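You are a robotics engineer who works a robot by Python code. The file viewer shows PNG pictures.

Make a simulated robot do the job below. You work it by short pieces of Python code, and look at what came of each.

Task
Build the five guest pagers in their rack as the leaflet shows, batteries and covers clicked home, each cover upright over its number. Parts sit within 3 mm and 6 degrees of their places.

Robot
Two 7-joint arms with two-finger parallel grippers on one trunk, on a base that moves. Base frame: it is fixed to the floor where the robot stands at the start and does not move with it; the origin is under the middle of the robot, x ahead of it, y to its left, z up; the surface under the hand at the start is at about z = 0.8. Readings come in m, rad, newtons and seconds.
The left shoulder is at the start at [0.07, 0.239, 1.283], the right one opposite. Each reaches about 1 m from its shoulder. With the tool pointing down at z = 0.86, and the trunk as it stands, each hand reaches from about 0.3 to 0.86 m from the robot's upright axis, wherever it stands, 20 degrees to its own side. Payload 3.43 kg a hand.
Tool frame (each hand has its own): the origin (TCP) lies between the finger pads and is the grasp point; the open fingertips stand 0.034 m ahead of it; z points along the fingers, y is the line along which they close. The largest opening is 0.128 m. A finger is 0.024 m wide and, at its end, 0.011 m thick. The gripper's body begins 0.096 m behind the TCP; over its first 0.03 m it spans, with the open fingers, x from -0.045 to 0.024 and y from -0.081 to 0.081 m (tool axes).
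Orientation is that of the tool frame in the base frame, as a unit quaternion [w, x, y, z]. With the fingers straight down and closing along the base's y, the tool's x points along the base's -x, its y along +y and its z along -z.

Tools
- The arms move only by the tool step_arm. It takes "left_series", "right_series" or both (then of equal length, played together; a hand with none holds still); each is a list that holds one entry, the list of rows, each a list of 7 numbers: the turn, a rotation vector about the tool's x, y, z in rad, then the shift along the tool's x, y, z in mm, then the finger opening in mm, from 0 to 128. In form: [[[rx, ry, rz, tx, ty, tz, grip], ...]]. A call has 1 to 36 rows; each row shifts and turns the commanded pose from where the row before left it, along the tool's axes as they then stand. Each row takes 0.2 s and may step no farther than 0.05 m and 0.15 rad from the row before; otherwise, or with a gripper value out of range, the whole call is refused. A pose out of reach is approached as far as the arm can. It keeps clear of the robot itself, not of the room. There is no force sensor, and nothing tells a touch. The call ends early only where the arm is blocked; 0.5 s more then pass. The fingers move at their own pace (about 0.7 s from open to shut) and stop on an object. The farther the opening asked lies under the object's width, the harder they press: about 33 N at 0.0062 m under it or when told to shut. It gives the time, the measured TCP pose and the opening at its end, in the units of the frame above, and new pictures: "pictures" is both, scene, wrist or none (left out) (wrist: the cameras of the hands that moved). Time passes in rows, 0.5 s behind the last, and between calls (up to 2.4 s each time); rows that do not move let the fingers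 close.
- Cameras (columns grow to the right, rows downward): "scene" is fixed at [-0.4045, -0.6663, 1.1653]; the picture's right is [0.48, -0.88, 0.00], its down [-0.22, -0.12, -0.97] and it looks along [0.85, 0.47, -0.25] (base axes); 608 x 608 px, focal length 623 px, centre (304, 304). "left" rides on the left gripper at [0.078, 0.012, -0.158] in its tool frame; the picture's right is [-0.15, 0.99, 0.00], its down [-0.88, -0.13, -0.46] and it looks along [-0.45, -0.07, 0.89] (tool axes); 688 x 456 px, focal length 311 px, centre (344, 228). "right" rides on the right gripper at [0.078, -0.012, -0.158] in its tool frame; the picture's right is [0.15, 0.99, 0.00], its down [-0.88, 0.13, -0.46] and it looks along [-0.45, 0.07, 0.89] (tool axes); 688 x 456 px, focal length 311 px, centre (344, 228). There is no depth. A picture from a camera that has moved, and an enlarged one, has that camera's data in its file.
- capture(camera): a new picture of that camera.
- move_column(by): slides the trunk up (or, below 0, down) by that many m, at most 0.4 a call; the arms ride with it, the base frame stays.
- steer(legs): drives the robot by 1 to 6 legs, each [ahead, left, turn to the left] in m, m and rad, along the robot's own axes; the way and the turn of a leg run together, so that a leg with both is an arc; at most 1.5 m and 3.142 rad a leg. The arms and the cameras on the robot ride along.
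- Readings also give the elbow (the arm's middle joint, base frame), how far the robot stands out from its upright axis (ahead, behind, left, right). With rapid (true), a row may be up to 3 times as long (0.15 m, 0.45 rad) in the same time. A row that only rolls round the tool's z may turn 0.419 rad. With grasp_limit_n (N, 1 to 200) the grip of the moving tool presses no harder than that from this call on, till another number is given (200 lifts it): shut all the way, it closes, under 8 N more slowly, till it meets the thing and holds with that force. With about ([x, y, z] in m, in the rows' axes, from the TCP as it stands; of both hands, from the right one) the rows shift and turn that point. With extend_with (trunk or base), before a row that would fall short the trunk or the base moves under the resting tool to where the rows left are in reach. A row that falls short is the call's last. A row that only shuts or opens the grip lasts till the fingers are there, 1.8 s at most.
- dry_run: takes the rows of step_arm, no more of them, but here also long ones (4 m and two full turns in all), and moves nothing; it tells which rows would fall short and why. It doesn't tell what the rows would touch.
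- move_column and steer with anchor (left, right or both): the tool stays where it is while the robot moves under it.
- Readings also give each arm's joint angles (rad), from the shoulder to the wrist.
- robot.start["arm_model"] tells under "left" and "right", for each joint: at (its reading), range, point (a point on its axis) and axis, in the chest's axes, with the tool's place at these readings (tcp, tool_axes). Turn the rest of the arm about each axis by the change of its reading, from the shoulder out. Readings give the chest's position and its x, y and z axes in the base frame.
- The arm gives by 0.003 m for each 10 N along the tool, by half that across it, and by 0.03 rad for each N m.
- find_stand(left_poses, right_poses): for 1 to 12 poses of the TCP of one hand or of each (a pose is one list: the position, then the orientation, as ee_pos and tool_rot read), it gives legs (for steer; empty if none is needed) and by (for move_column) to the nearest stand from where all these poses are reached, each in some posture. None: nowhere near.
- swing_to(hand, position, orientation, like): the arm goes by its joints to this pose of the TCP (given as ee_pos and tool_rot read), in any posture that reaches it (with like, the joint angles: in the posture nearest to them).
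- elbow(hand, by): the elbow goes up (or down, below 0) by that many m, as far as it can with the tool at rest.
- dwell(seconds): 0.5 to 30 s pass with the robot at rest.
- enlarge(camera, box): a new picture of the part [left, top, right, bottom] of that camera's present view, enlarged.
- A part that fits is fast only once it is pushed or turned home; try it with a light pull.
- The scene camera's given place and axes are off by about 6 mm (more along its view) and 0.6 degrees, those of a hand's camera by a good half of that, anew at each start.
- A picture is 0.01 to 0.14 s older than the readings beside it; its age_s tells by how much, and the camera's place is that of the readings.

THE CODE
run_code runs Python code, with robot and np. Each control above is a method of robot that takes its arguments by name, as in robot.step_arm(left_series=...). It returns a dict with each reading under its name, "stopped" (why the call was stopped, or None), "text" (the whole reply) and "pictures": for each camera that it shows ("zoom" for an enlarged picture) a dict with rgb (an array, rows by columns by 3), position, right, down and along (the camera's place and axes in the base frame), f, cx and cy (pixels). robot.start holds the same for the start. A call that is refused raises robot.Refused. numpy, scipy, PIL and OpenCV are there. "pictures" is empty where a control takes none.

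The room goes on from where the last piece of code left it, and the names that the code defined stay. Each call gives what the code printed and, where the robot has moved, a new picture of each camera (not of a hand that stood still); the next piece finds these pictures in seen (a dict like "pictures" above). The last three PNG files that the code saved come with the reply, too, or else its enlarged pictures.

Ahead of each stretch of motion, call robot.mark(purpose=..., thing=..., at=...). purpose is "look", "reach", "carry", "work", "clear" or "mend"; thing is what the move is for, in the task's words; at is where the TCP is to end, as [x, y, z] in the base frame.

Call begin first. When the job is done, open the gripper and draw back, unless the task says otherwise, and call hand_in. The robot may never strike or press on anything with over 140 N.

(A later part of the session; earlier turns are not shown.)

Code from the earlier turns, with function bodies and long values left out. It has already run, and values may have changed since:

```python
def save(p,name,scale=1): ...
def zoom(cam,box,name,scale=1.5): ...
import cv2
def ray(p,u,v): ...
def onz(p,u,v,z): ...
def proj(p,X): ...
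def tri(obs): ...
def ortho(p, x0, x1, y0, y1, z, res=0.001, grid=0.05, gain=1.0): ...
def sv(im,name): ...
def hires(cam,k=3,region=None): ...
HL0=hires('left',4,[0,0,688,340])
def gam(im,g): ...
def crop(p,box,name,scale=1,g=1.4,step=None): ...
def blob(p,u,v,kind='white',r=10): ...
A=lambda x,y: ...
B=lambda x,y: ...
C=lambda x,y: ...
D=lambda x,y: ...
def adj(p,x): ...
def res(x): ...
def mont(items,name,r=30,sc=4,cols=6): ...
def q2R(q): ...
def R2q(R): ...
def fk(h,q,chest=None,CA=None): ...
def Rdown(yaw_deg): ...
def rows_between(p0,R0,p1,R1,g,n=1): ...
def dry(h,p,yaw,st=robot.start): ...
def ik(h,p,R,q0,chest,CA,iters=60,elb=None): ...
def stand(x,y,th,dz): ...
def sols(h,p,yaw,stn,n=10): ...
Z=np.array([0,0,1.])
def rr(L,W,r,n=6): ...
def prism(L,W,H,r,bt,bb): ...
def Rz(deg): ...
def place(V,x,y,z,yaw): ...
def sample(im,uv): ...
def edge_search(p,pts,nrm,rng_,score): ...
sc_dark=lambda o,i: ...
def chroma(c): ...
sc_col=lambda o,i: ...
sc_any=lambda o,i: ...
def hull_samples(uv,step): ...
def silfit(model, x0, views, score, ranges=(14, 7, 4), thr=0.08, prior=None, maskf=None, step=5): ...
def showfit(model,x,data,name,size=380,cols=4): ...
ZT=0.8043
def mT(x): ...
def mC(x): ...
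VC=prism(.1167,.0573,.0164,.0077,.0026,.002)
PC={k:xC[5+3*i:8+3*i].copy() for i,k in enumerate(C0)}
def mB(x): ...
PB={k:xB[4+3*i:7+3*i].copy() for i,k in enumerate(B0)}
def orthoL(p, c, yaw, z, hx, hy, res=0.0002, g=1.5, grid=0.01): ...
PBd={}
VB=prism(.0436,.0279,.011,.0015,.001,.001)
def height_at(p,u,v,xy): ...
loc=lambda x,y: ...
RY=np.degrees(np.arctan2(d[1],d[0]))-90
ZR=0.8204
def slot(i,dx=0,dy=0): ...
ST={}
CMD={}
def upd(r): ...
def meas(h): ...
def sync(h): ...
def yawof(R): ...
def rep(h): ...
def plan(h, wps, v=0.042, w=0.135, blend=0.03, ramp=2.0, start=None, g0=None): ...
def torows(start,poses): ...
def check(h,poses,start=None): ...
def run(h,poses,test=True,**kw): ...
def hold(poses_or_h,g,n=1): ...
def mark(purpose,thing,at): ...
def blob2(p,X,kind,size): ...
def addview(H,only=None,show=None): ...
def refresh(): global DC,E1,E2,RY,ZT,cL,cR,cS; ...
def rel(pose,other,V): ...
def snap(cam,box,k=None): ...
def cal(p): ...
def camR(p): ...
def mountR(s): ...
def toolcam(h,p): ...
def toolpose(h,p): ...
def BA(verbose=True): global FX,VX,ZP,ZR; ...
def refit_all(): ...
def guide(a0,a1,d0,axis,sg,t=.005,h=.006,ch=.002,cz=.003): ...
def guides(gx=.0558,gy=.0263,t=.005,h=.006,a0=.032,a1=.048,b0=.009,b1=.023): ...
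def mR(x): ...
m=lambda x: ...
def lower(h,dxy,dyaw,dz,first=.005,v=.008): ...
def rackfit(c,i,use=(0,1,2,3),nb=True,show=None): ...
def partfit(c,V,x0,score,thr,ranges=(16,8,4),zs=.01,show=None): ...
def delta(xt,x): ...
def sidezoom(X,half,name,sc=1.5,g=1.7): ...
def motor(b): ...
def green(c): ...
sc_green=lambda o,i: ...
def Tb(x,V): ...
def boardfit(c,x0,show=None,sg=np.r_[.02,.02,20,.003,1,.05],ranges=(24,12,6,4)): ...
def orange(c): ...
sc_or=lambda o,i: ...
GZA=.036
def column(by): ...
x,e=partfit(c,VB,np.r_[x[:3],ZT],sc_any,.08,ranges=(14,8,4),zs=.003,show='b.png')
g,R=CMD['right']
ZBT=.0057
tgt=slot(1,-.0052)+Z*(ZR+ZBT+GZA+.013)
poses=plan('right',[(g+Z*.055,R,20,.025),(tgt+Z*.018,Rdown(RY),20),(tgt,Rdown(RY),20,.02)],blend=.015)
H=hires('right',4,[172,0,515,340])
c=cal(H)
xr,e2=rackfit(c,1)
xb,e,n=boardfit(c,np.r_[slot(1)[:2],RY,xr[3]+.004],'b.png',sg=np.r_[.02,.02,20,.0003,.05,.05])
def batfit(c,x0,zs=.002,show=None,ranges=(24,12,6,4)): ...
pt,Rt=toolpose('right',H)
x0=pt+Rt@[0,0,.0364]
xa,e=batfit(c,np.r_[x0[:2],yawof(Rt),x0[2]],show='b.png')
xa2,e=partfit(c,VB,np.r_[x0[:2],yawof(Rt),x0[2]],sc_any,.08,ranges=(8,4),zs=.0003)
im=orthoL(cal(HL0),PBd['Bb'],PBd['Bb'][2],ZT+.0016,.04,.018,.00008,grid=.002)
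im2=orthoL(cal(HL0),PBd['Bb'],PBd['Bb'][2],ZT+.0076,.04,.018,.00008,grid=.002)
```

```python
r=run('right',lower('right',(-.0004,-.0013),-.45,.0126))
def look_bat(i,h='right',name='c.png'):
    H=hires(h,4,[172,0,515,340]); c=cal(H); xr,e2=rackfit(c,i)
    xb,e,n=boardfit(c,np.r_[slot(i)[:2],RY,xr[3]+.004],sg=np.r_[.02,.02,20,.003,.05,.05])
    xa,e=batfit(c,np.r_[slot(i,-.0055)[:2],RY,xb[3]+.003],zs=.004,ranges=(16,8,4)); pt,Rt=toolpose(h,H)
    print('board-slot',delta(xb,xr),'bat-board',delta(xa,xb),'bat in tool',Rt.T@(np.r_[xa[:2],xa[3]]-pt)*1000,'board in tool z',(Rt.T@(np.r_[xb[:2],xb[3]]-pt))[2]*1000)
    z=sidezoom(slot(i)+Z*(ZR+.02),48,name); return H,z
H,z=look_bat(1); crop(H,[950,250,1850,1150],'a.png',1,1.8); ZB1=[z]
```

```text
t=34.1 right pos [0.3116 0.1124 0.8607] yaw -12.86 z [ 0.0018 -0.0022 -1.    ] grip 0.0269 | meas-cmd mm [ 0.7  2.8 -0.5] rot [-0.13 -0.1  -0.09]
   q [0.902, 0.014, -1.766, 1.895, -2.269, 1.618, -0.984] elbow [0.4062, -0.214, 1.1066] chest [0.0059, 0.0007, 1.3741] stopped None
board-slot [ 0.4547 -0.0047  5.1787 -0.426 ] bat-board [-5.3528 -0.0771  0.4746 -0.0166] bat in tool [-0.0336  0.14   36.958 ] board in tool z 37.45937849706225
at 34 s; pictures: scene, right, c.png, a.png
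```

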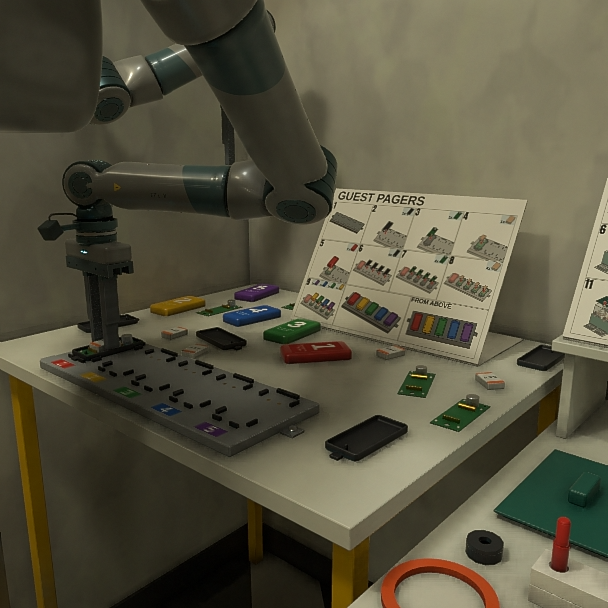

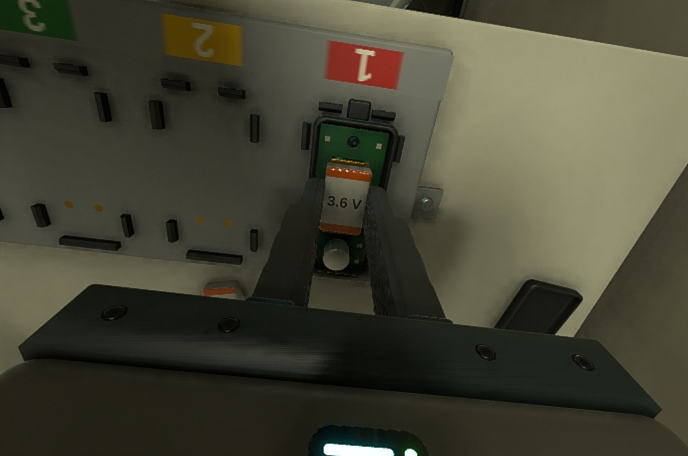

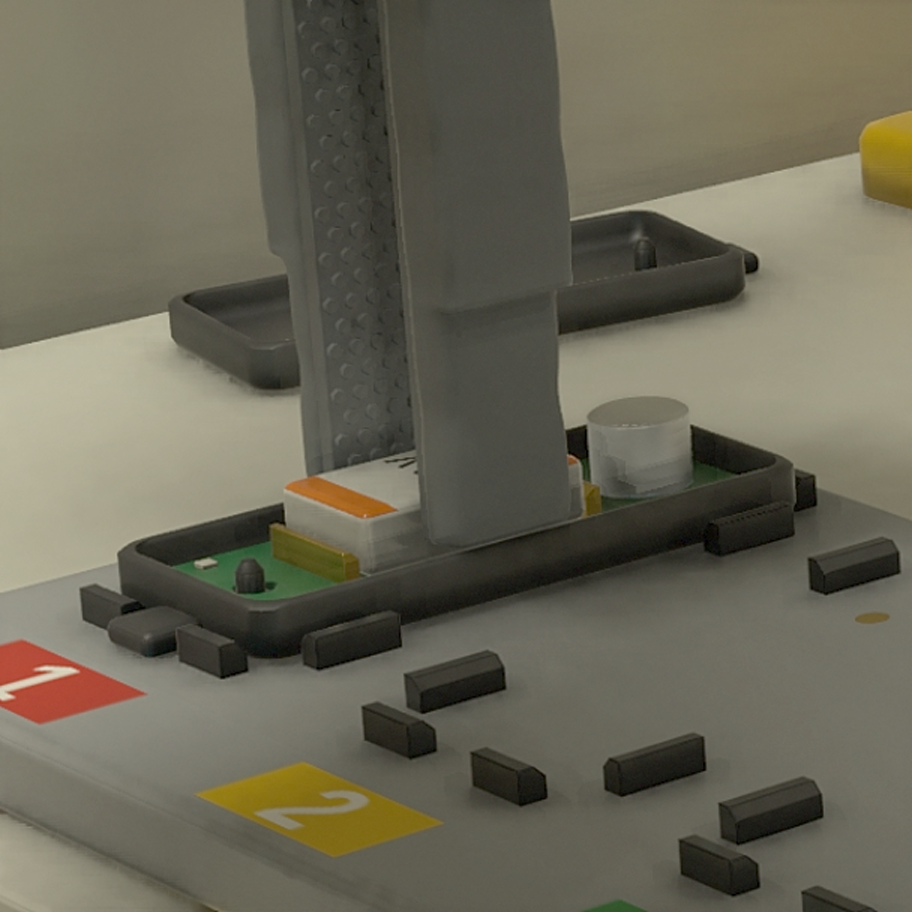

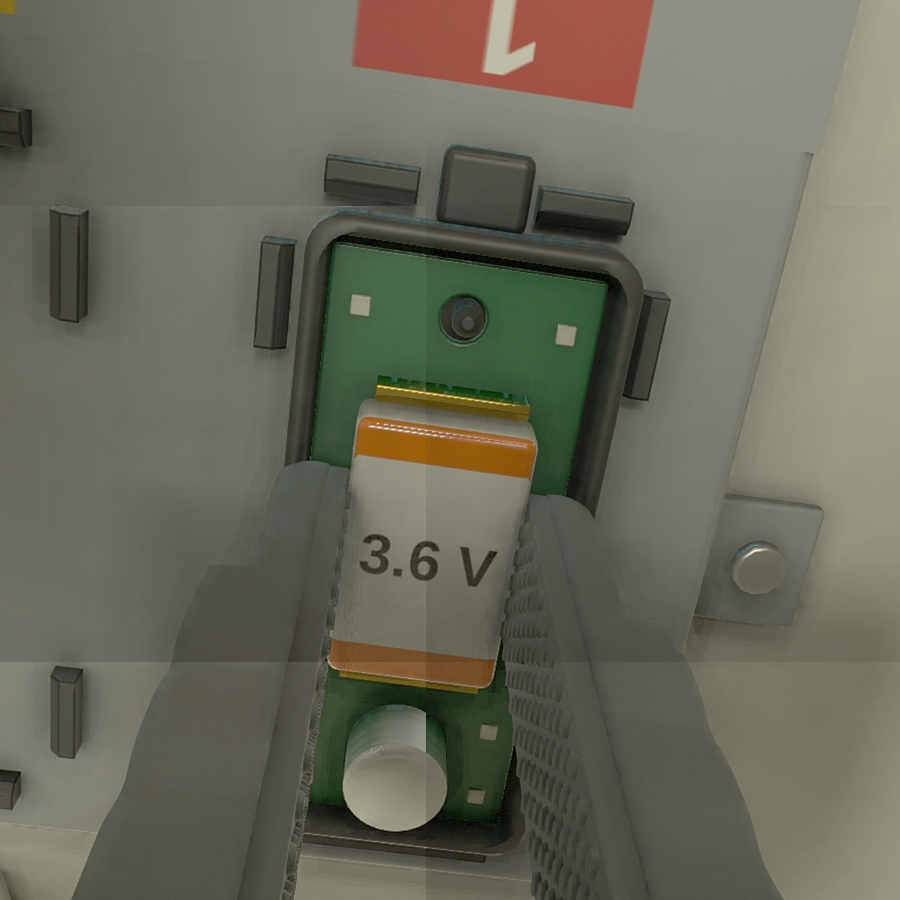

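```python
mark('work','battery for pager 1',CMD['right'][0])
p,R=CMD['right']; r=run('right',plan('right',[(p-Z*.005,R,20,.003)]))
H,z=look_bat(1); ZB1.append(z)
def shift(za,zb,box):
    a=cv2.cvtColor(za['rgb'],cv2.COLOR_RGB2GRAY).astype('float32'); b=cv2.cvtColor(zb['rgb'],cv2.COLOR_RGB2GRAY).astype('float32')
    x0,y0,x1,y1=[int(v) for v in box]; m=cv2.matchTemplate(b[y0-25:y1+25,x0-25:x1+25],a[y0:y1,x0:x1],cv2.TM_CCOEFF_NORMED)
    j,i=np.unravel_index(m.argmax(),m.shape); sub=lambda l,c,r:(l-r)/(2*(l-2*c+r))
    return np.array([i-25+sub(*m[j,i-1:i+2]),j-25+sub(*m[j-1:j+2,i])]),float(m.max())
print('battery px',shift(ZB1[0],ZB1[1],np.array([285,470,400,525])/1.5),'finger',shift(ZB1[0],ZB1[1],np.array([420,270,580,350])/1.5),'motor',shift(ZB1[0],ZB1[1],np.array([590,385,700,440])/1.5))
```

```text
t=35.1 right pos [0.3116 0.1124 0.8603] yaw -12.86 z [ 0.0018 -0.0022 -1.    ] grip 0.0269 | meas-cmd mm [0.7 2.8 4.1] rot [-0.13 -0.1  -0.09]
   q [0.902, 0.014, -1.768, 1.892, -2.271, 1.616, -0.986] elbow [0.4062, -0.214, 1.1066] chest [0.0037, 0.0005, 1.3761] stopped None
board-slot [ 0.4606  0.0445  5.0904 -0.3902] bat-board [-5.2055 -0.0927 -0.3303 -0.0893] bat in tool [-0.1791  0.1343 37.463 ] board in tool z 37.16100266087316
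battery px (array([0.5224, 2.7883]), 0.9484471678733826) finger (array([0.0654, 0.4538]), 0.9542449712753296) motor (array([-0.0273,  0.2238]), 0.9894998669624329)
at 35 s; pictures: scene, c.png
```

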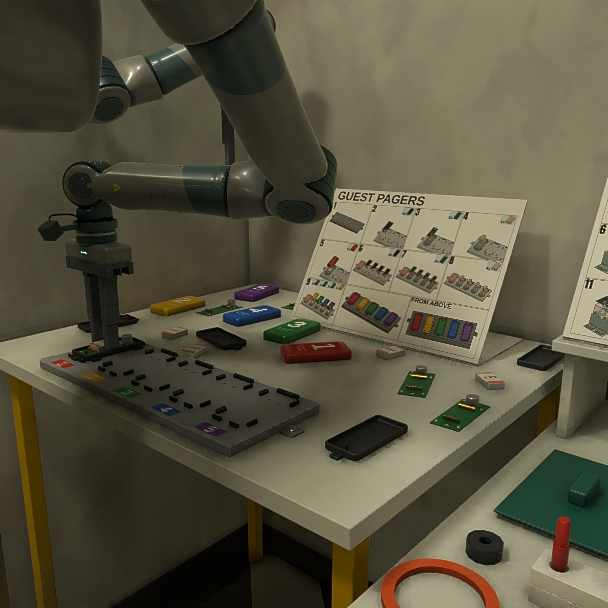

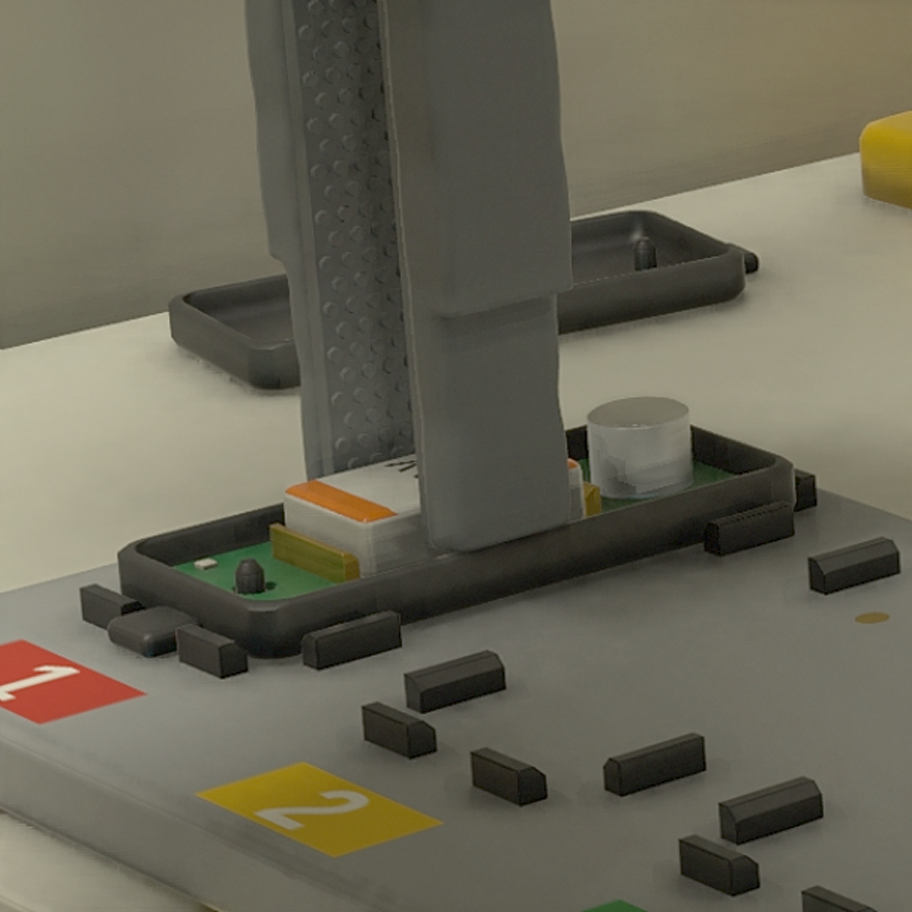

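```python
p,R=CMD['right']; r=run('right',plan('right',[(p+Z*.0068,R,20,.004)]))
H,z=look_bat(1); ZB1.append(z)
print('battery px',shift(ZB1[1],ZB1[2],np.array([285,470,400,525])/1.5),'motor',shift(ZB1[1],ZB1[2],np.array([590,392,690,420])/1.5),'pad',shift(ZB1[1],ZB1[2],np.array([190,555,222,575])/1.5))
```

```text
t=36.1 right pos [0.3117 0.1124 0.8609] yaw -12.86 z [ 0.  0. -1.] grip 0.0269 | meas-cmd mm [ 0.8  2.8 -2.1] rot [ 0.    0.   -0.09]
   q [0.906, 0.014, -1.768, 1.895, -2.267, 1.618, -0.983] elbow [0.4062, -0.214, 1.1066] chest [0.0062, 0.0016, 1.3742] stopped None
board-slot [ 0.4916  0.0704  5.148  -0.4083] bat-board [-5.3806 -0.117   0.792  -0.0297] bat in tool [ 0.0161  0.1322 36.7655] board in tool z 37.58307209770798
battery px (array([ 0.2689, -1.3971]), 0.9575005173683167) motor (array([-0.21, -0.32]), 0.985268771648407) pad (array([-0.336 , -0.2217]), 0.9812651872634888)
at 36 s; pictures: scene, c.png
```

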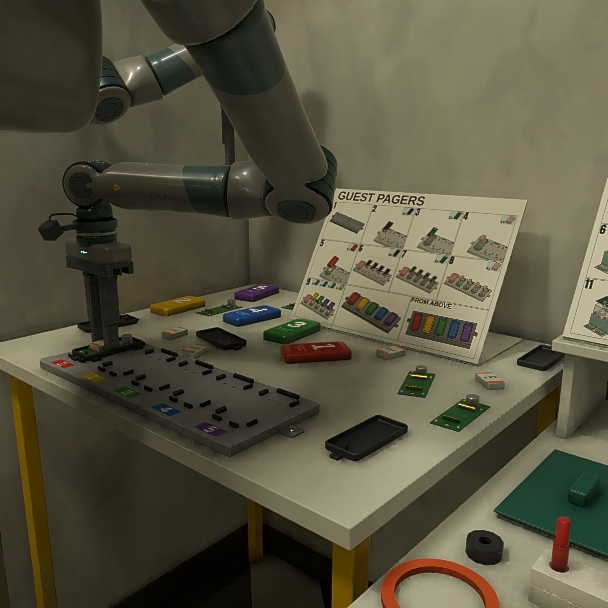

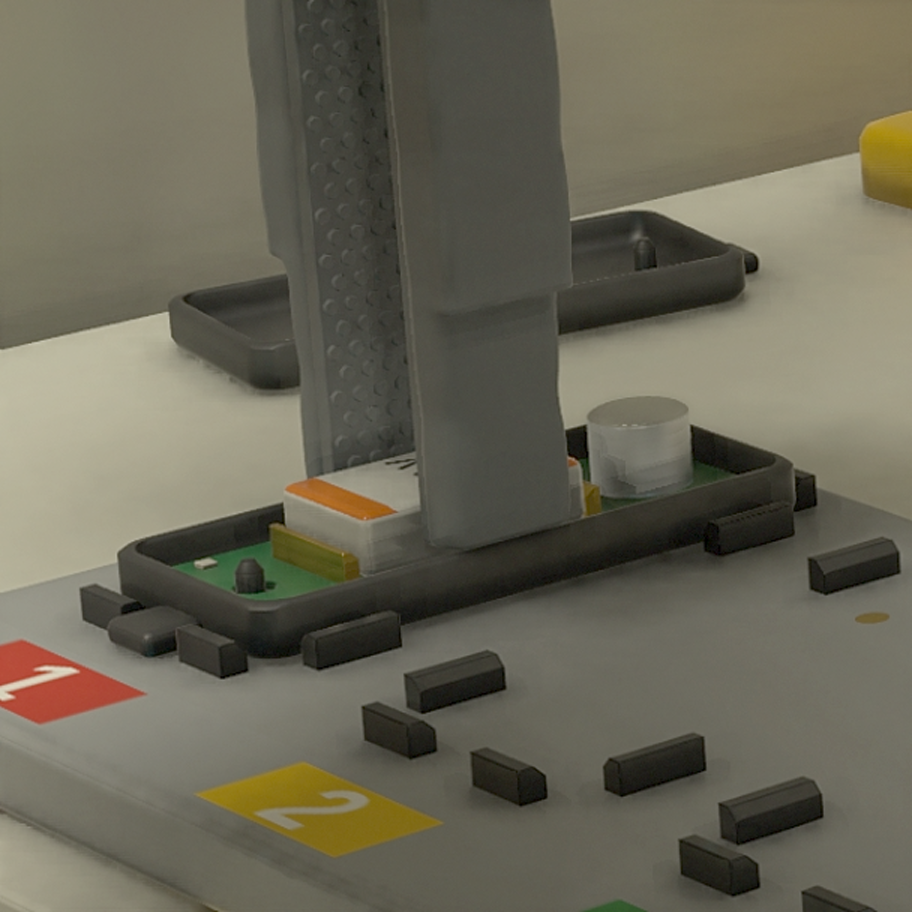

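```python
p,R=CMD['right']; r=run('right',plan('right',[(p+Z*.002,R,20,.004)]))
H,z=look_bat(1); ZB1.append(z)
print('battery px',shift(ZB1[1],ZB1[3],np.array([285,470,400,525])/1.5),'motor',shift(ZB1[1],ZB1[3],np.array([590,392,690,420])/1.5),'pad',shift(ZB1[1],ZB1[3],np.array([190,555,222,575])/1.5))
```

```text
t=36.7 right pos [0.3118 0.1113 0.8631] yaw -12.86 z [ 0.0018 -0.0022 -1.    ] grip 0.0269 | meas-cmd mm [ 0.9  1.7 -1.9] rot [-0.13 -0.1  -0.09]
   q [0.908, 0.014, -1.766, 1.901, -2.265, 1.621, -0.979] elbow [0.4032, -0.2134, 1.1037] chest [0.0062, 0.0016, 1.3743] stopped None
board-slot [ 0.4899  0.0796  5.144  -0.4313] bat-board [-5.0261 -0.1194  2.5216 -0.0217] bat in tool [-0.1661  0.1559 37.3424] board in tool z 39.8847645717516
battery px (array([ 0.2029, -9.468 ]), 0.9390955567359924) motor (array([-0.1758, -0.3345]), 0.9851701259613037) pad (array([-0.2289, -0.2184]), 0.9827272295951843)
at 37 s; pictures: scene, c.png
```

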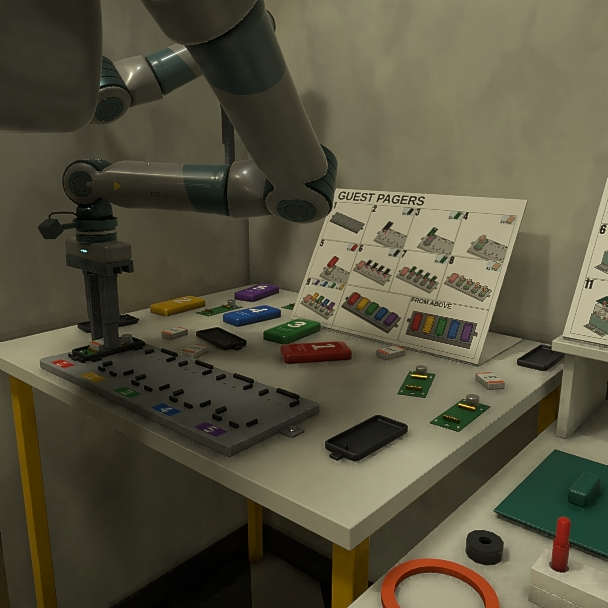

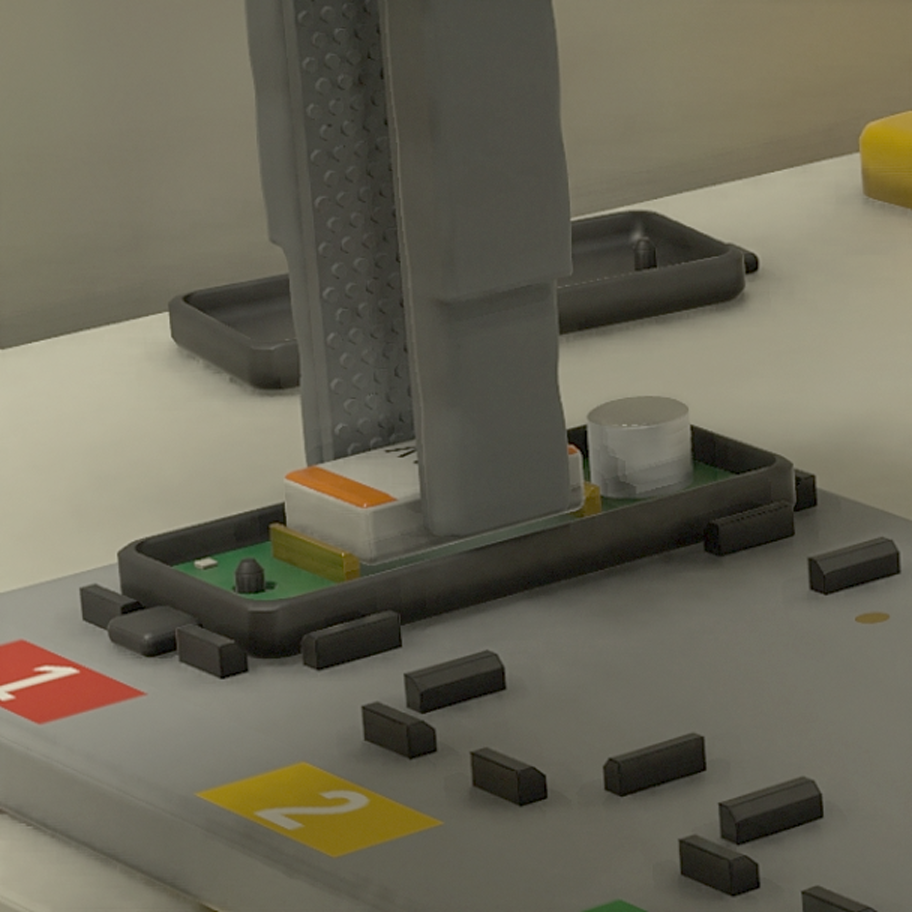

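```python
def stripes():
    S=[]
    for sg in(1,-1):
        top=VB[(VB[:,2]>.0098)&(VB[:,0]*sg>0)]; S.append(np.vstack([top,[[sg*.0159,sy*y,z] for sy in(1,-1) for y,z in((.013,.011),(.0137,.0104))]]))
    return S
SB=stripes()
def batside(zc,x0,use=(1,),show=None,ranges=(14,8,4)):
    # slides only across the view and in height
    x0=np.array(x0,float); d=x0[:2]-zc['position'][:2]; d/=np.linalg.norm(d); t=np.array([-d[1],d[0]])
    m=lambda x:[place(s,*(x0[:2]+t*x[0]),x[1],x0[2]) for s in SB]
    x,dat,e=silfit(m,[0,x0[3]],[(zc,u) for u in use],sc_or,ranges=ranges,thr=.15,step=3)
    if show: showfit(m,x,dat,show,400)
    return x,e
for z_ in ZB1:
    x,e=batside(cal(z_),np.r_[slot(1,-.0052,0)[:2],RY-.4,ZR+.0065],show='a.png'); print('side',x[0]*1000,'bottom above rack',(x[1]-ZR)*1000,e)
b=PB['bat3']; zz=sidezoom(np.r_[b[:2],ZT],48,None); x,e=batside(cal(zz),np.r_[b,ZT],show='b.png'); print('ref',x[0]*1000,(x[1]-ZT)*1000)
```

```text
side -0.6569789154463322 bottom above rack 7.482241726240568 0.40942504517227163
side -0.6225803014827896 bottom above rack 6.759942605886637 0.40577054446214805
side -0.623066428549853 bottom above rack 7.1659853931682616 0.4032819001874539
side -0.855729309287329 bottom above rack 9.351628909579635 0.3824563545304277
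ref -1.0827697458036774 0.6406630798017066
at 37 s; pictures: a.png, b.png
```

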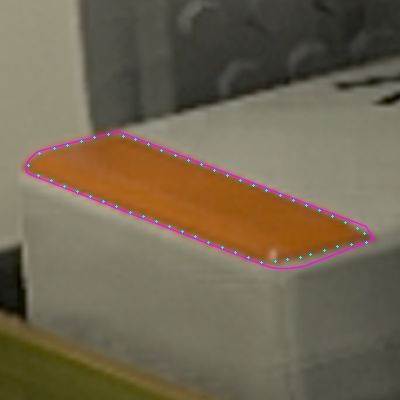

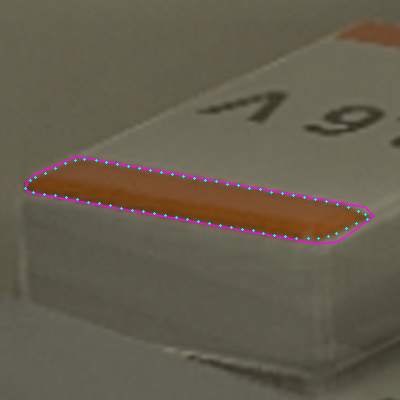

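```python
mark('mend','battery for pager 1',slot(1,-.0052)+Z*.862)
p,R=CMD['right']; p1=p-Z*.0045
poses=plan('right',[(p1,R,20,.004)]); poses+=hold(poses,33,1); poses+=plan('right',[(p1+Z*.0035,R,33,.004)],start=(p1,R)); poses+=hold(poses,18,1)
r=run('right',poses)
H,z=look_bat(1); ZB1.append(z)
```

```text
t=39.0 right pos [0.3119 0.1117 0.8632] yaw -12.86 z [ 0.  0. -1.] grip 0.027 | meas-cmd mm [ 1.   2.1 -0.8] rot [ 0.    0.   -0.09]
   q [0.909, 0.012, -1.766, 1.897, -2.262, 1.62, -0.981] elbow [0.4032, -0.2134, 1.1037] chest [0.0062, 0.0016, 1.3743] stopped None
board-slot [-0.0151 -0.0476  5.1783 -0.2591] bat-board [-4.7244  0.271  -0.7822 -0.1006] bat in tool [-0.0872  0.1827 40.7008] board in tool z 39.93070998350891
at 39 s; pictures: scene, c.png
```

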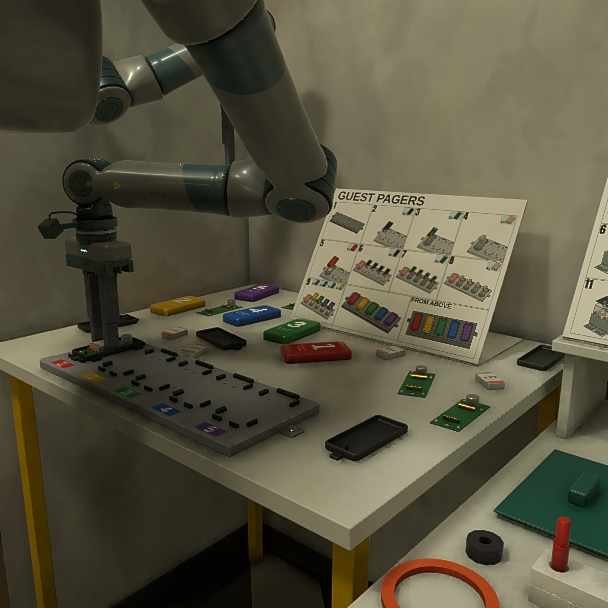

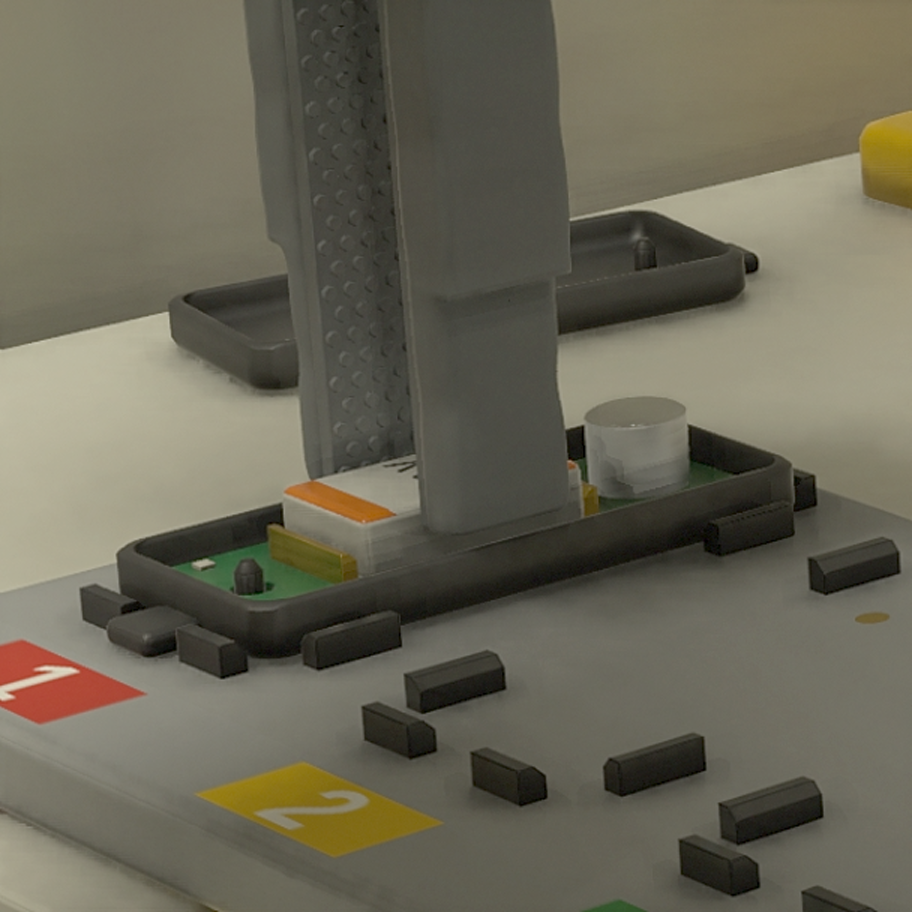

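```python
mark('work','battery for pager 1',CMD['right'][0])
p,R=CMD['right']; poses=plan('right',[(p-Z*.0095,R,18,.004)]); r=run('right',poses)
H,z=look_bat(1); ZB1.append(z)
print('battery px',shift(ZB1[4],ZB1[5],np.array([285,470,400,525])/1.5),'motor',shift(ZB1[4],ZB1[5],np.array([590,392,690,420])/1.5))
```

```text
t=40.0 right pos [0.3115 0.1116 0.8628] yaw -12.74 z [ 0.  0. -1.] grip 0.027 | meas-cmd mm [0.6 2.  8.3] rot [0.   0.   0.03]
   q [0.908, 0.012, -1.766, 1.892, -2.26, 1.616, -0.984] elbow [0.4048, -0.2144, 1.1073] chest [0.0057, -0.0002, 1.3744] stopped None
board-slot [-0.2917 -0.1234  4.5597 -0.2417] bat-board [-4.7757  0.241  -0.6349 -0.0963] bat in tool [-0.1348  0.182  40.7968] board in tool z 40.16860698469653
battery px (array([-0.4916,  1.7585]), 0.958300769329071) motor (array([-0.8577,  1.8059]), 0.9902311563491821)
at 40 s; pictures: scene, c.png
```

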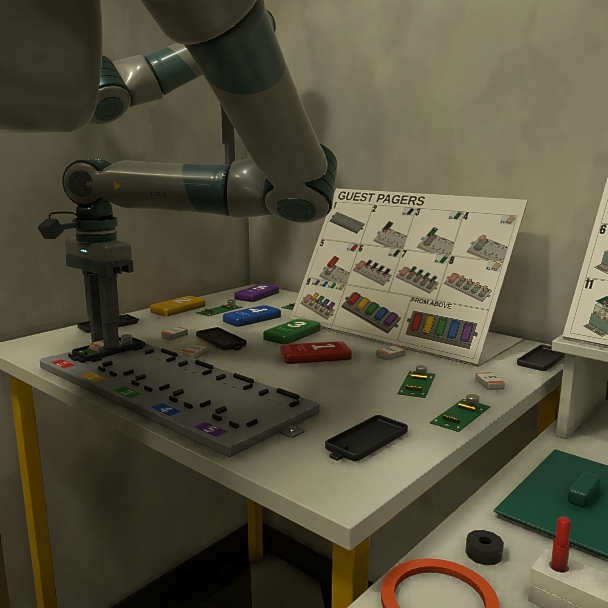

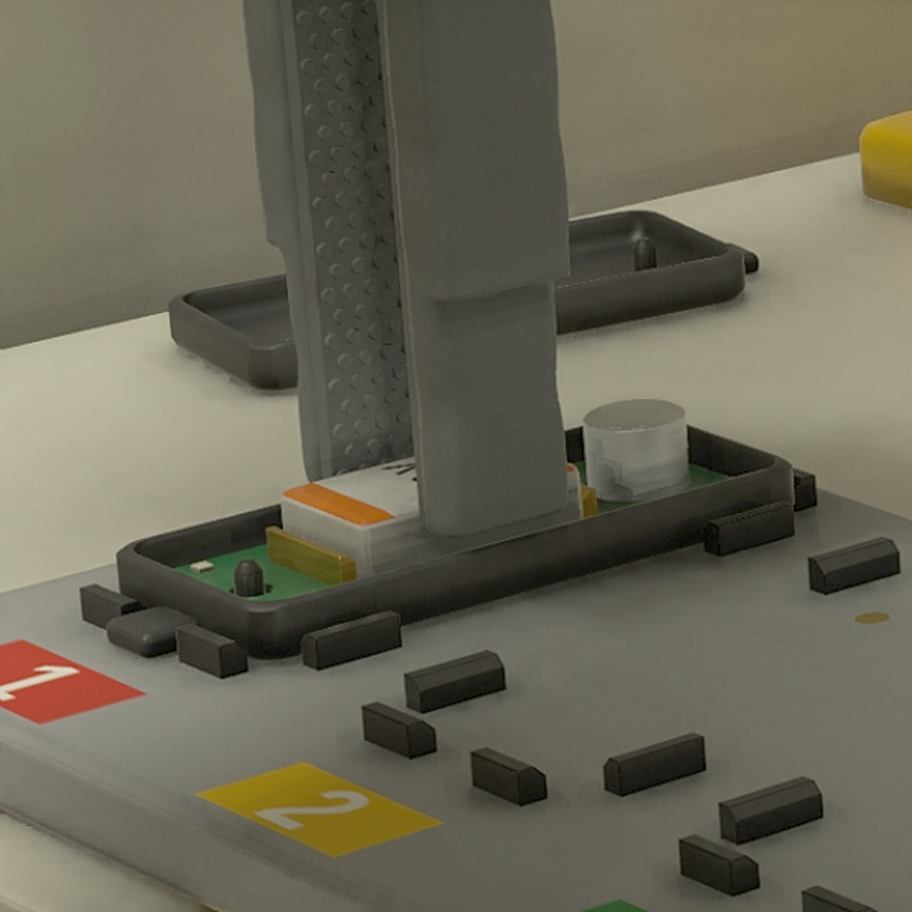

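```python
p,R=CMD['right']; r=run('right',plan('right',[(p+Z*.012,R,18,.005)]))
H,z=look_bat(1); ZB1.append(z)
print('battery px',shift(ZB1[4],ZB1[6],np.array([285,470,400,525])/1.5),'motor',shift(ZB1[4],ZB1[6],np.array([590,392,690,420])/1.5),'tray',shift(ZB1[4],ZB1[6],np.array([115,535,180,570])/1.5))
```

```text
t=41.1 right pos [0.3125 0.1106 0.8656] yaw -12.86 z [ 0.  0. -1.] grip 0.027 | meas-cmd mm [ 1.6  1.  -0.9] rot [ 0.    0.   -0.09]
   q [0.913, 0.012, -1.765, 1.902, -2.257, 1.623, -0.976] elbow [0.4046, -0.2145, 1.1107] chest [0.0067, 0.001, 1.3741] stopped None
board-slot [-0.1413 -0.2984  7.3204 -0.2629] bat-board [-4.8204  0.2579 -0.5332 -0.1171] bat in tool [ 0.0427  0.1662 40.3197] board in tool z 39.80491029736058
battery px (array([ 0.0472, -6.0231]), 0.9819191098213196) motor (array([-0.0229, -5.9991]), 0.9915460348129272) tray (array([-0.2102, -0.1415]), 0.9744099974632263)
at 41 s; pictures: scene, c.png
```

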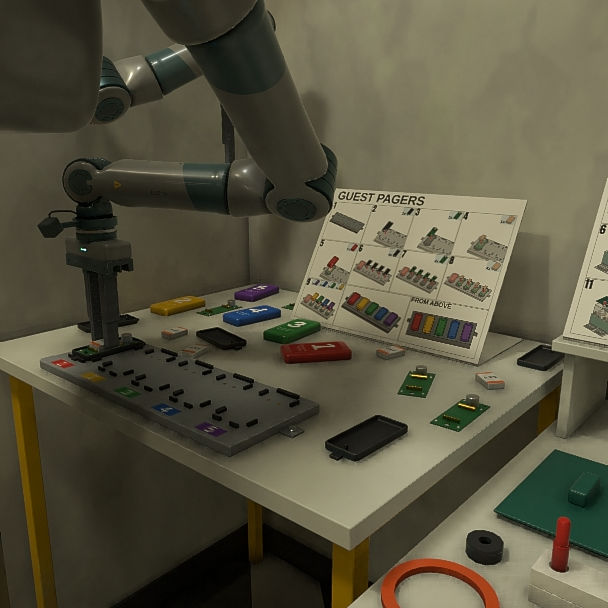

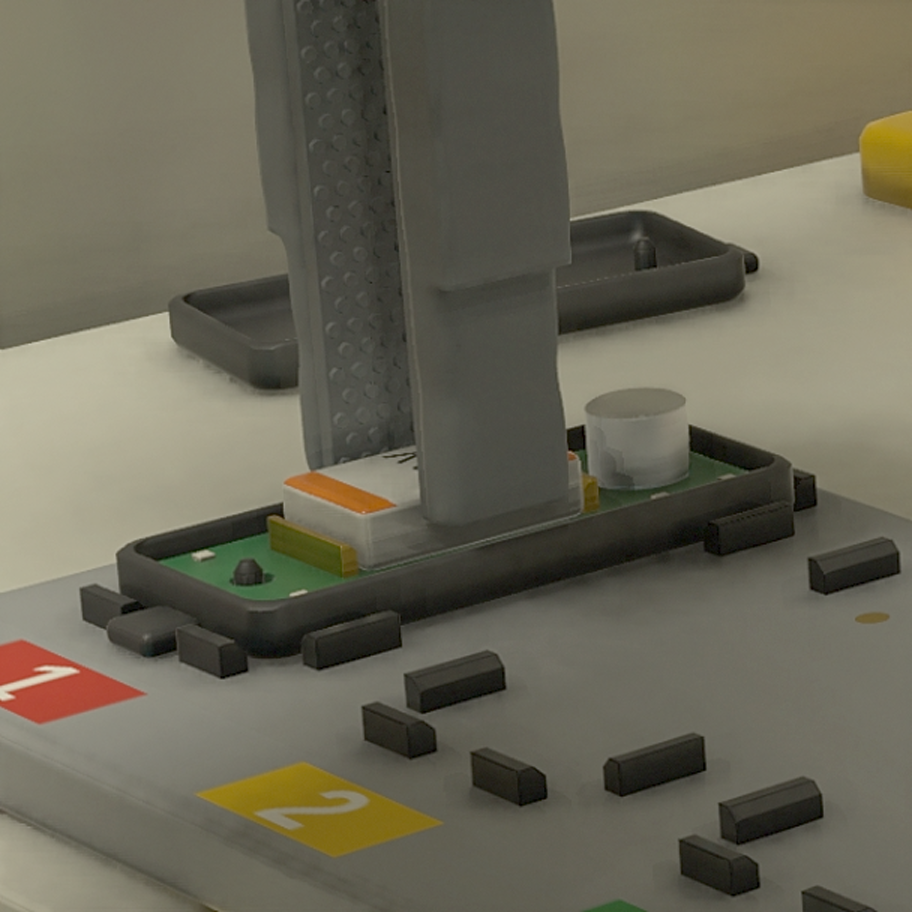

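```python
GZA=.0385; GZC=.036
p,R=CMD['right']; p1=p-Z*.0035; mark('clear','battery for pager 1',p+Z*.03)
poses=plan('right',[(p1,R,18,.004)]); poses+=hold(poses,35,1); r=run('right',poses)
z=sidezoom(slot(1)+Z*(ZR+.02),48,'c.png'); print('battery px',shift(ZB1[4],z,np.array([285,470,400,525])/1.5),'motor',shift(ZB1[4],z,np.array([590,392,690,420])/1.5))
b=PC['c1']; g=np.r_[b[:2],ZT+GZC]; mark('reach','cover 1',g)
poses=plan('right',[(p1+Z*.04,R,35,.025),(g+Z*.06,Rdown(b[2]),72),(g+Z*.028,Rdown(b[2]),72,.025)],blend=.018)
r=run('right',poses)
def look_part(h,V,b,score,thr,z0=None,off=(0,0,0),zs=.003,show='b.png',ranges=(20,10,5,4),region=(172,0,515,340)):
    H=hires(h,4,list(region)); c=cal(H); x,e=partfit(c,V,np.r_[b[:3],ZT if z0 is None else z0],score,thr,ranges=ranges,zs=zs,show=show)
    pt,Rt=toolpose(h,H); it=Rt.T@(np.r_[x[:2],x[3]]+Rz(x[2])@np.array(off,float)-pt); dy=(x[2]-yawof(Rt)+90)%180-90
    print('fit',x,'res %.2f'%e,'in tool',it*1000,'dyaw %.2f'%dy); return H,x,it,dy
H,x,it,dy=look_part('right',VC,b,sc_col,.08)
```

```text
t=42.2 right pos [0.3122 0.1114 0.8633] yaw -12.74 z [-0.0002 -0.002  -1.    ] grip 0.0351 | meas-cmd mm [1.3 1.8 0.3] rot [-0.11  0.01  0.03]
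   q [0.909, 0.012, -1.768, 1.895, -2.258, 1.616, -0.981] elbow [0.4059, -0.2124, 1.1074] chest [0.0067, 0.001, 1.3742] stopped None
battery px (array([ 0.0415, -0.0177]), 0.8770422339439392) motor (array([0.5384, 0.1256]), 0.987291693687439)
t=46.0 right pos [ 0.5032 -0.1877  0.8662] yaw -49.69 z [-0.0008 -0.0018 -1.    ] grip 0.072 | meas-cmd mm [ 1.   2.7 -1. ] rot [-0.1   0.05  0.01]
   q [0.976, 0.693, -1.525, 1.887, -2.119, 1.4, -1.044] elbow [0.3605, -0.4862, 1.1804] chest [0.0067, -0.0015, 1.3748] stopped None
fit [  0.5049  -0.1913 -49.5693   0.8038] res 0.49 in tool [-2.4256 -0.7515 63.6893] dyaw 0.02
at 46 s; pictures: scene, right, c.png, b.png
```

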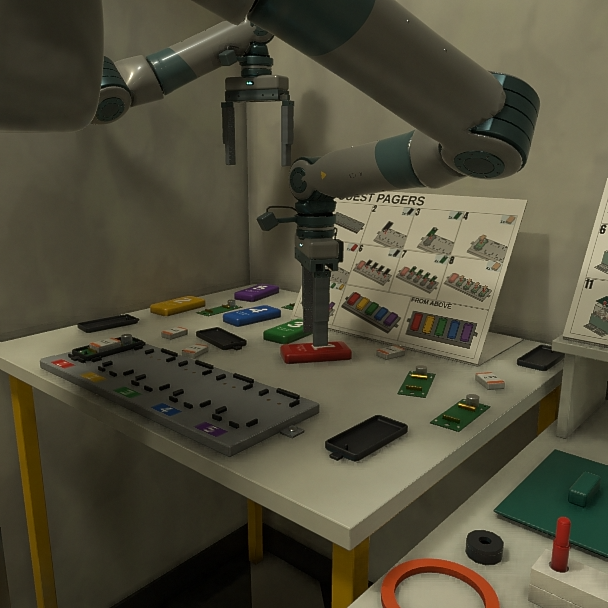

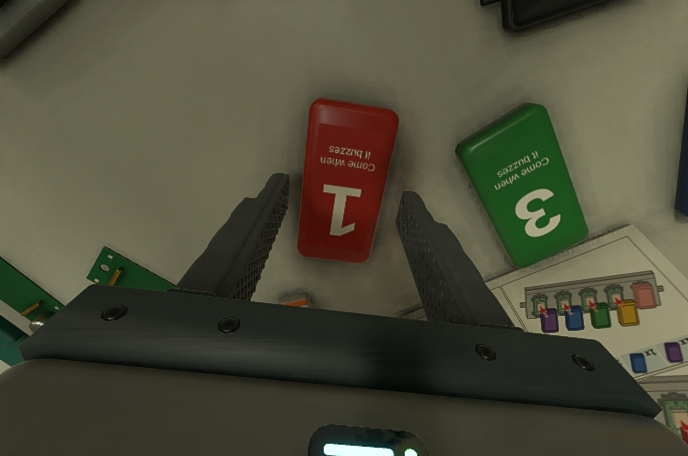

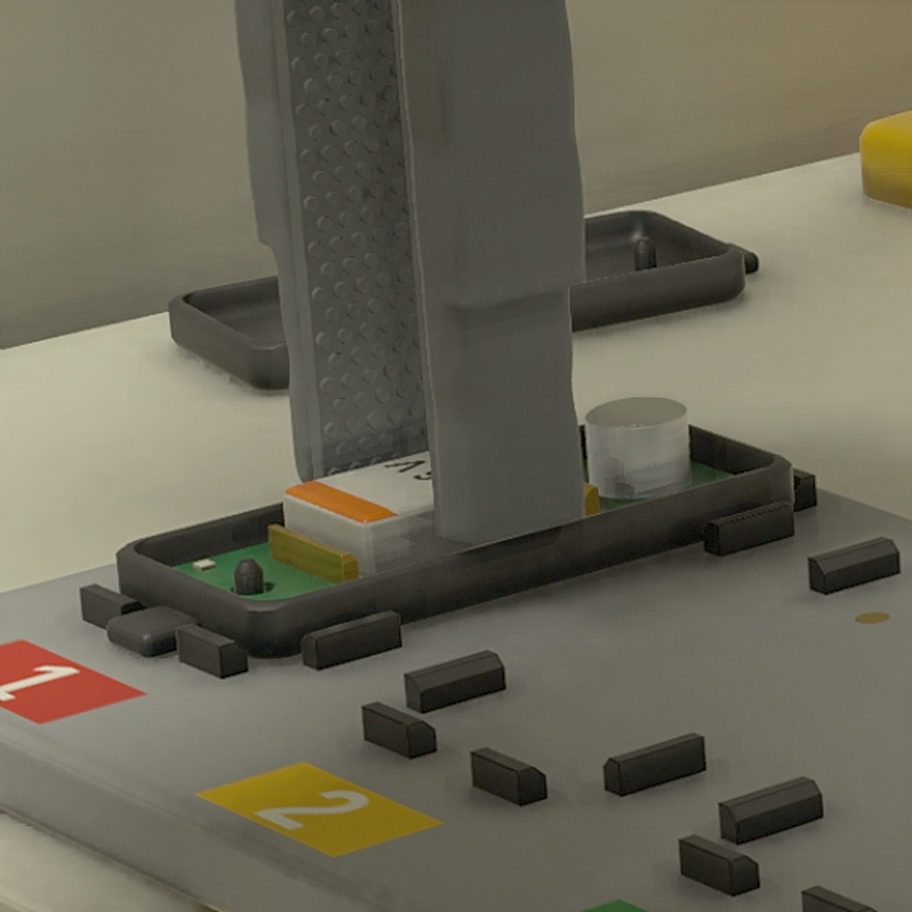

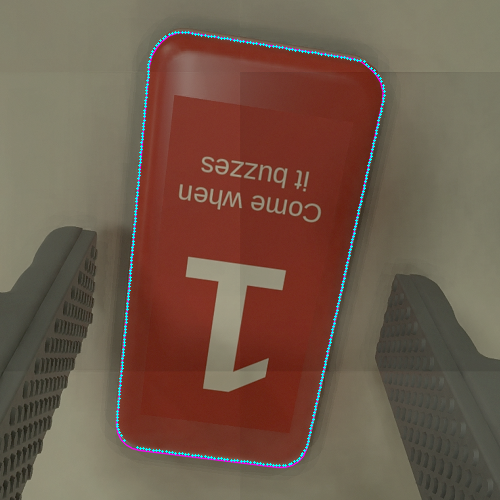

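```python
def grasp(h,it,dy,gz,opn,shut,lo,hi,v=.018,**kw):
    p,R=CMD[h]; g=p+R@[it[0],it[1],0]-Z*(it[2]-gz); R2=Rz(dy)@R
    poses=plan(h,[(g,R2,opn,v)]); poses+=hold(poses,shut,1); run(h,poses,**kw)
    assert lo<ST[h+'_grip_width']<hi,'grip'; return g,R2
g,R=grasp('right',it,dy,GZC,70,47,.053,.06)
tgt=slot(1)+Z*(ZR+GZC+.024); mark('carry','cover 1',slot(1)+Z*(ZR+GZC+.006))
poses=plan('right',[(g+Z*.06,R,47,.03),(tgt+Z*.012,Rdown(RY),47),(tgt,Rdown(RY),47,.015)],blend=.025)
r=run('right',poses)
H=hires('right',4,[172,0,515,340]); c=cal(H); pt,Rt=toolpose('right',H)
xr,e=rackfit(c,1,use=(2,3),show='c.png'); x0=pt+Rt@[0,0,GZC]
xc,e2=partfit(c,VC,np.r_[x0[:2],RY,x0[2]],sc_col,.08,zs=.002,show='b.png'); print(e,e2,'cover-slot',delta(xc,xr),'in tool',Rt.T@(np.r_[xc[:2],xc[3]]-pt)*1000)
crop(H,[950,150,1850,1150],'a.png',1,1.8)
```

```text
t=47.7 right pos [ 0.5024 -0.1913  0.8402] yaw -49.69 z [ 0.0063 -0.0007 -1.    ] grip 0.0577 | meas-cmd mm [-0.8  1.4  0.7] rot [-0.04 -0.36 -0.02]
   q [0.941, 0.684, -1.539, 1.838, -2.154, 1.353, -1.063] elbow [0.3546, -0.4842, 1.168] chest [0.0066, -0.0015, 1.3748] stopped None
t=51.4 right pos [0.3167 0.1112 0.8784] yaw -12.63 z [ 0.0018 -0.0022 -1.    ] grip 0.0577 | meas-cmd mm [ 0.1  1.6 -0.7] rot [-0.13 -0.1  -0.31]
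   q [0.925, 0.012, -1.74, 1.92, -2.236, 1.646, -0.983] elbow [0.4066, -0.2126, 1.1099] chest [0.0064, -0.0003, 1.3757] stopped None
0.256417151381732 0.43226401310614104 cover-slot [-0.7038  0.7995 24.2382 -0.2663] in tool [ 0.7075 -0.0602 36.5987]
at 51 s; pictures: scene, right, c.png, b.png, a.png
```

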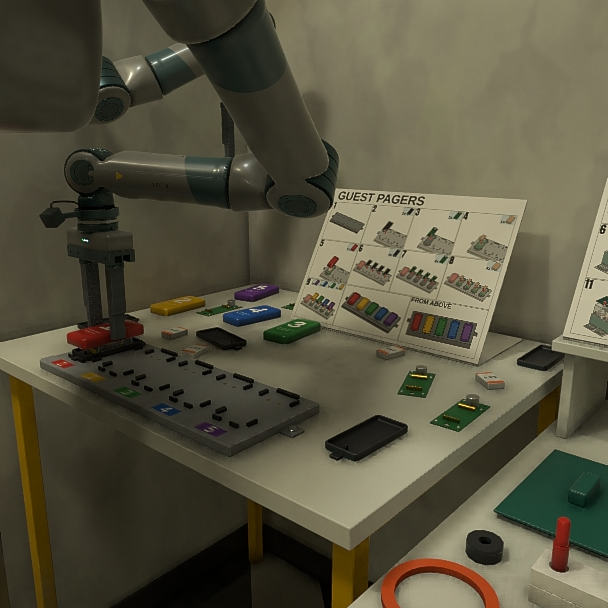

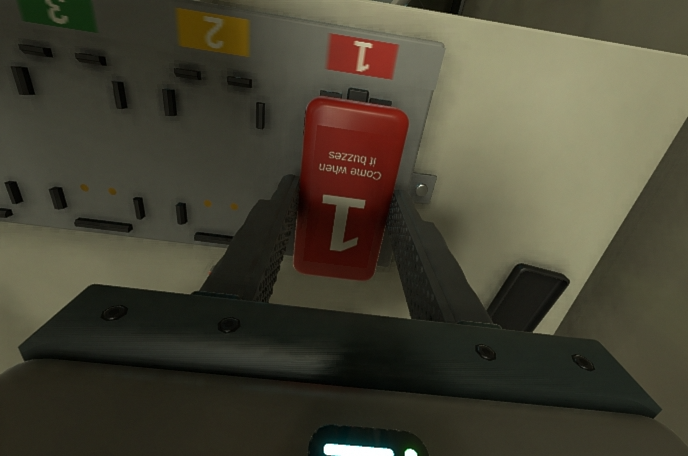

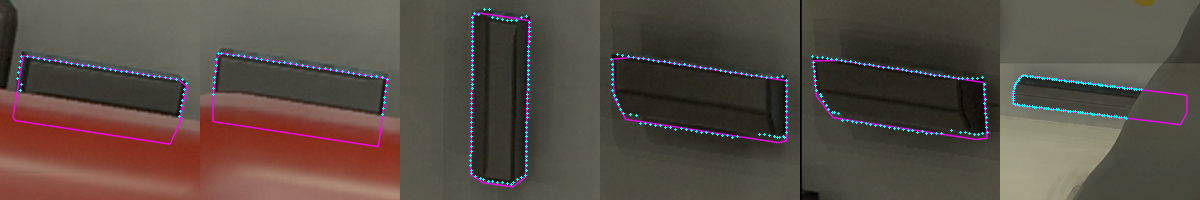

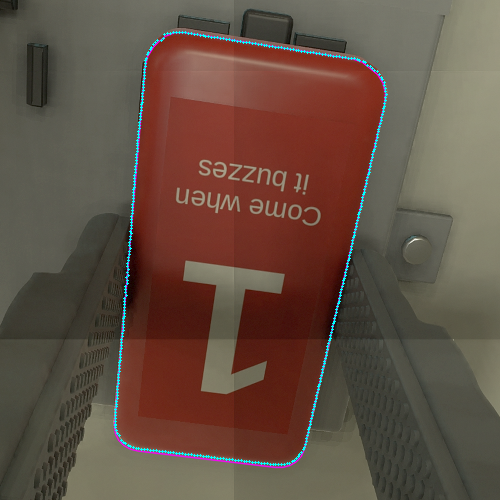

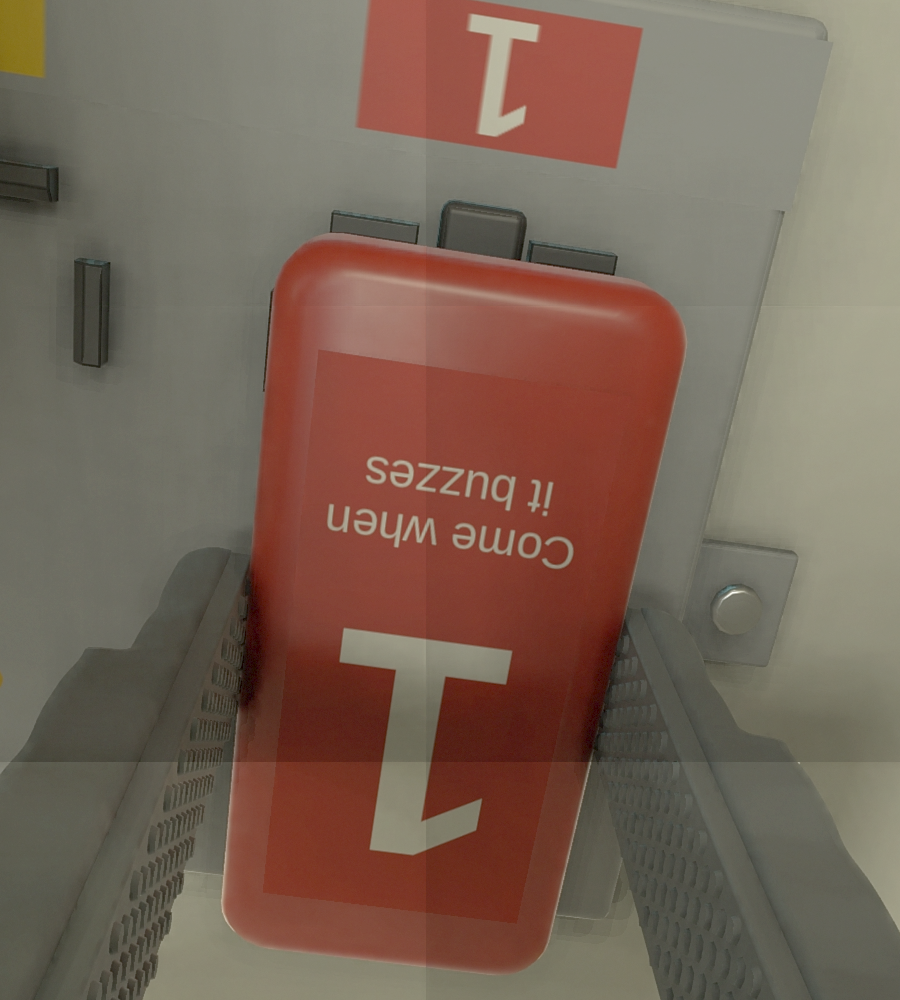

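```python
r=run('right',lower('right',(.0005,-.0008),0,.0182))
def look_cov(i,h='right',name='c.png',gz=None):
    H=hires(h,4,[172,0,515,340]); c=cal(H); pt,Rt=toolpose(h,H); xr,e=rackfit(c,i,use=(2,3)); x0=pt+Rt@[0,0,gz or GZC]
    xc,e2=partfit(c,VC,np.r_[x0[:2],RY,x0[2]],sc_col,.08,zs=.002); it=Rt.T@(np.r_[xc[:2],xc[3]]-pt)
    print('res %.2f %.2f'%(e,e2),'cover-slot',delta(xc,xr),'in tool',it*1000)
    z=sidezoom(slot(i)+Z*(ZR+.02),48 if i<4 else 60,name); return H,z,delta(xc,xr)
H,z,d=look_cov(1); ZC1=[z]; crop(H,[950,150,1850,1150],'a.png',1,1.8)
```

```text
t=52.7 right pos [0.3198 0.1095 0.8628] yaw -12.74 z [ 0.002  -0.0002 -1.    ] grip 0.0577 | meas-cmd mm [2.9 0.7 1.9] rot [-0.01 -0.11 -0.42]
   q [0.911, 0.019, -1.758, 1.888, -2.258, 1.613, -1.002] elbow [0.4046, -0.2133, 1.1052] chest [0.0061, -0.0004, 1.3759] stopped None
res 0.29 0.41 cover-slot [-0.5192  0.5657  8.0422 -0.3025] in tool [ 1.8815 -0.0726 36.6324]
at 53 s; pictures: scene, right, c.png, a.png
```

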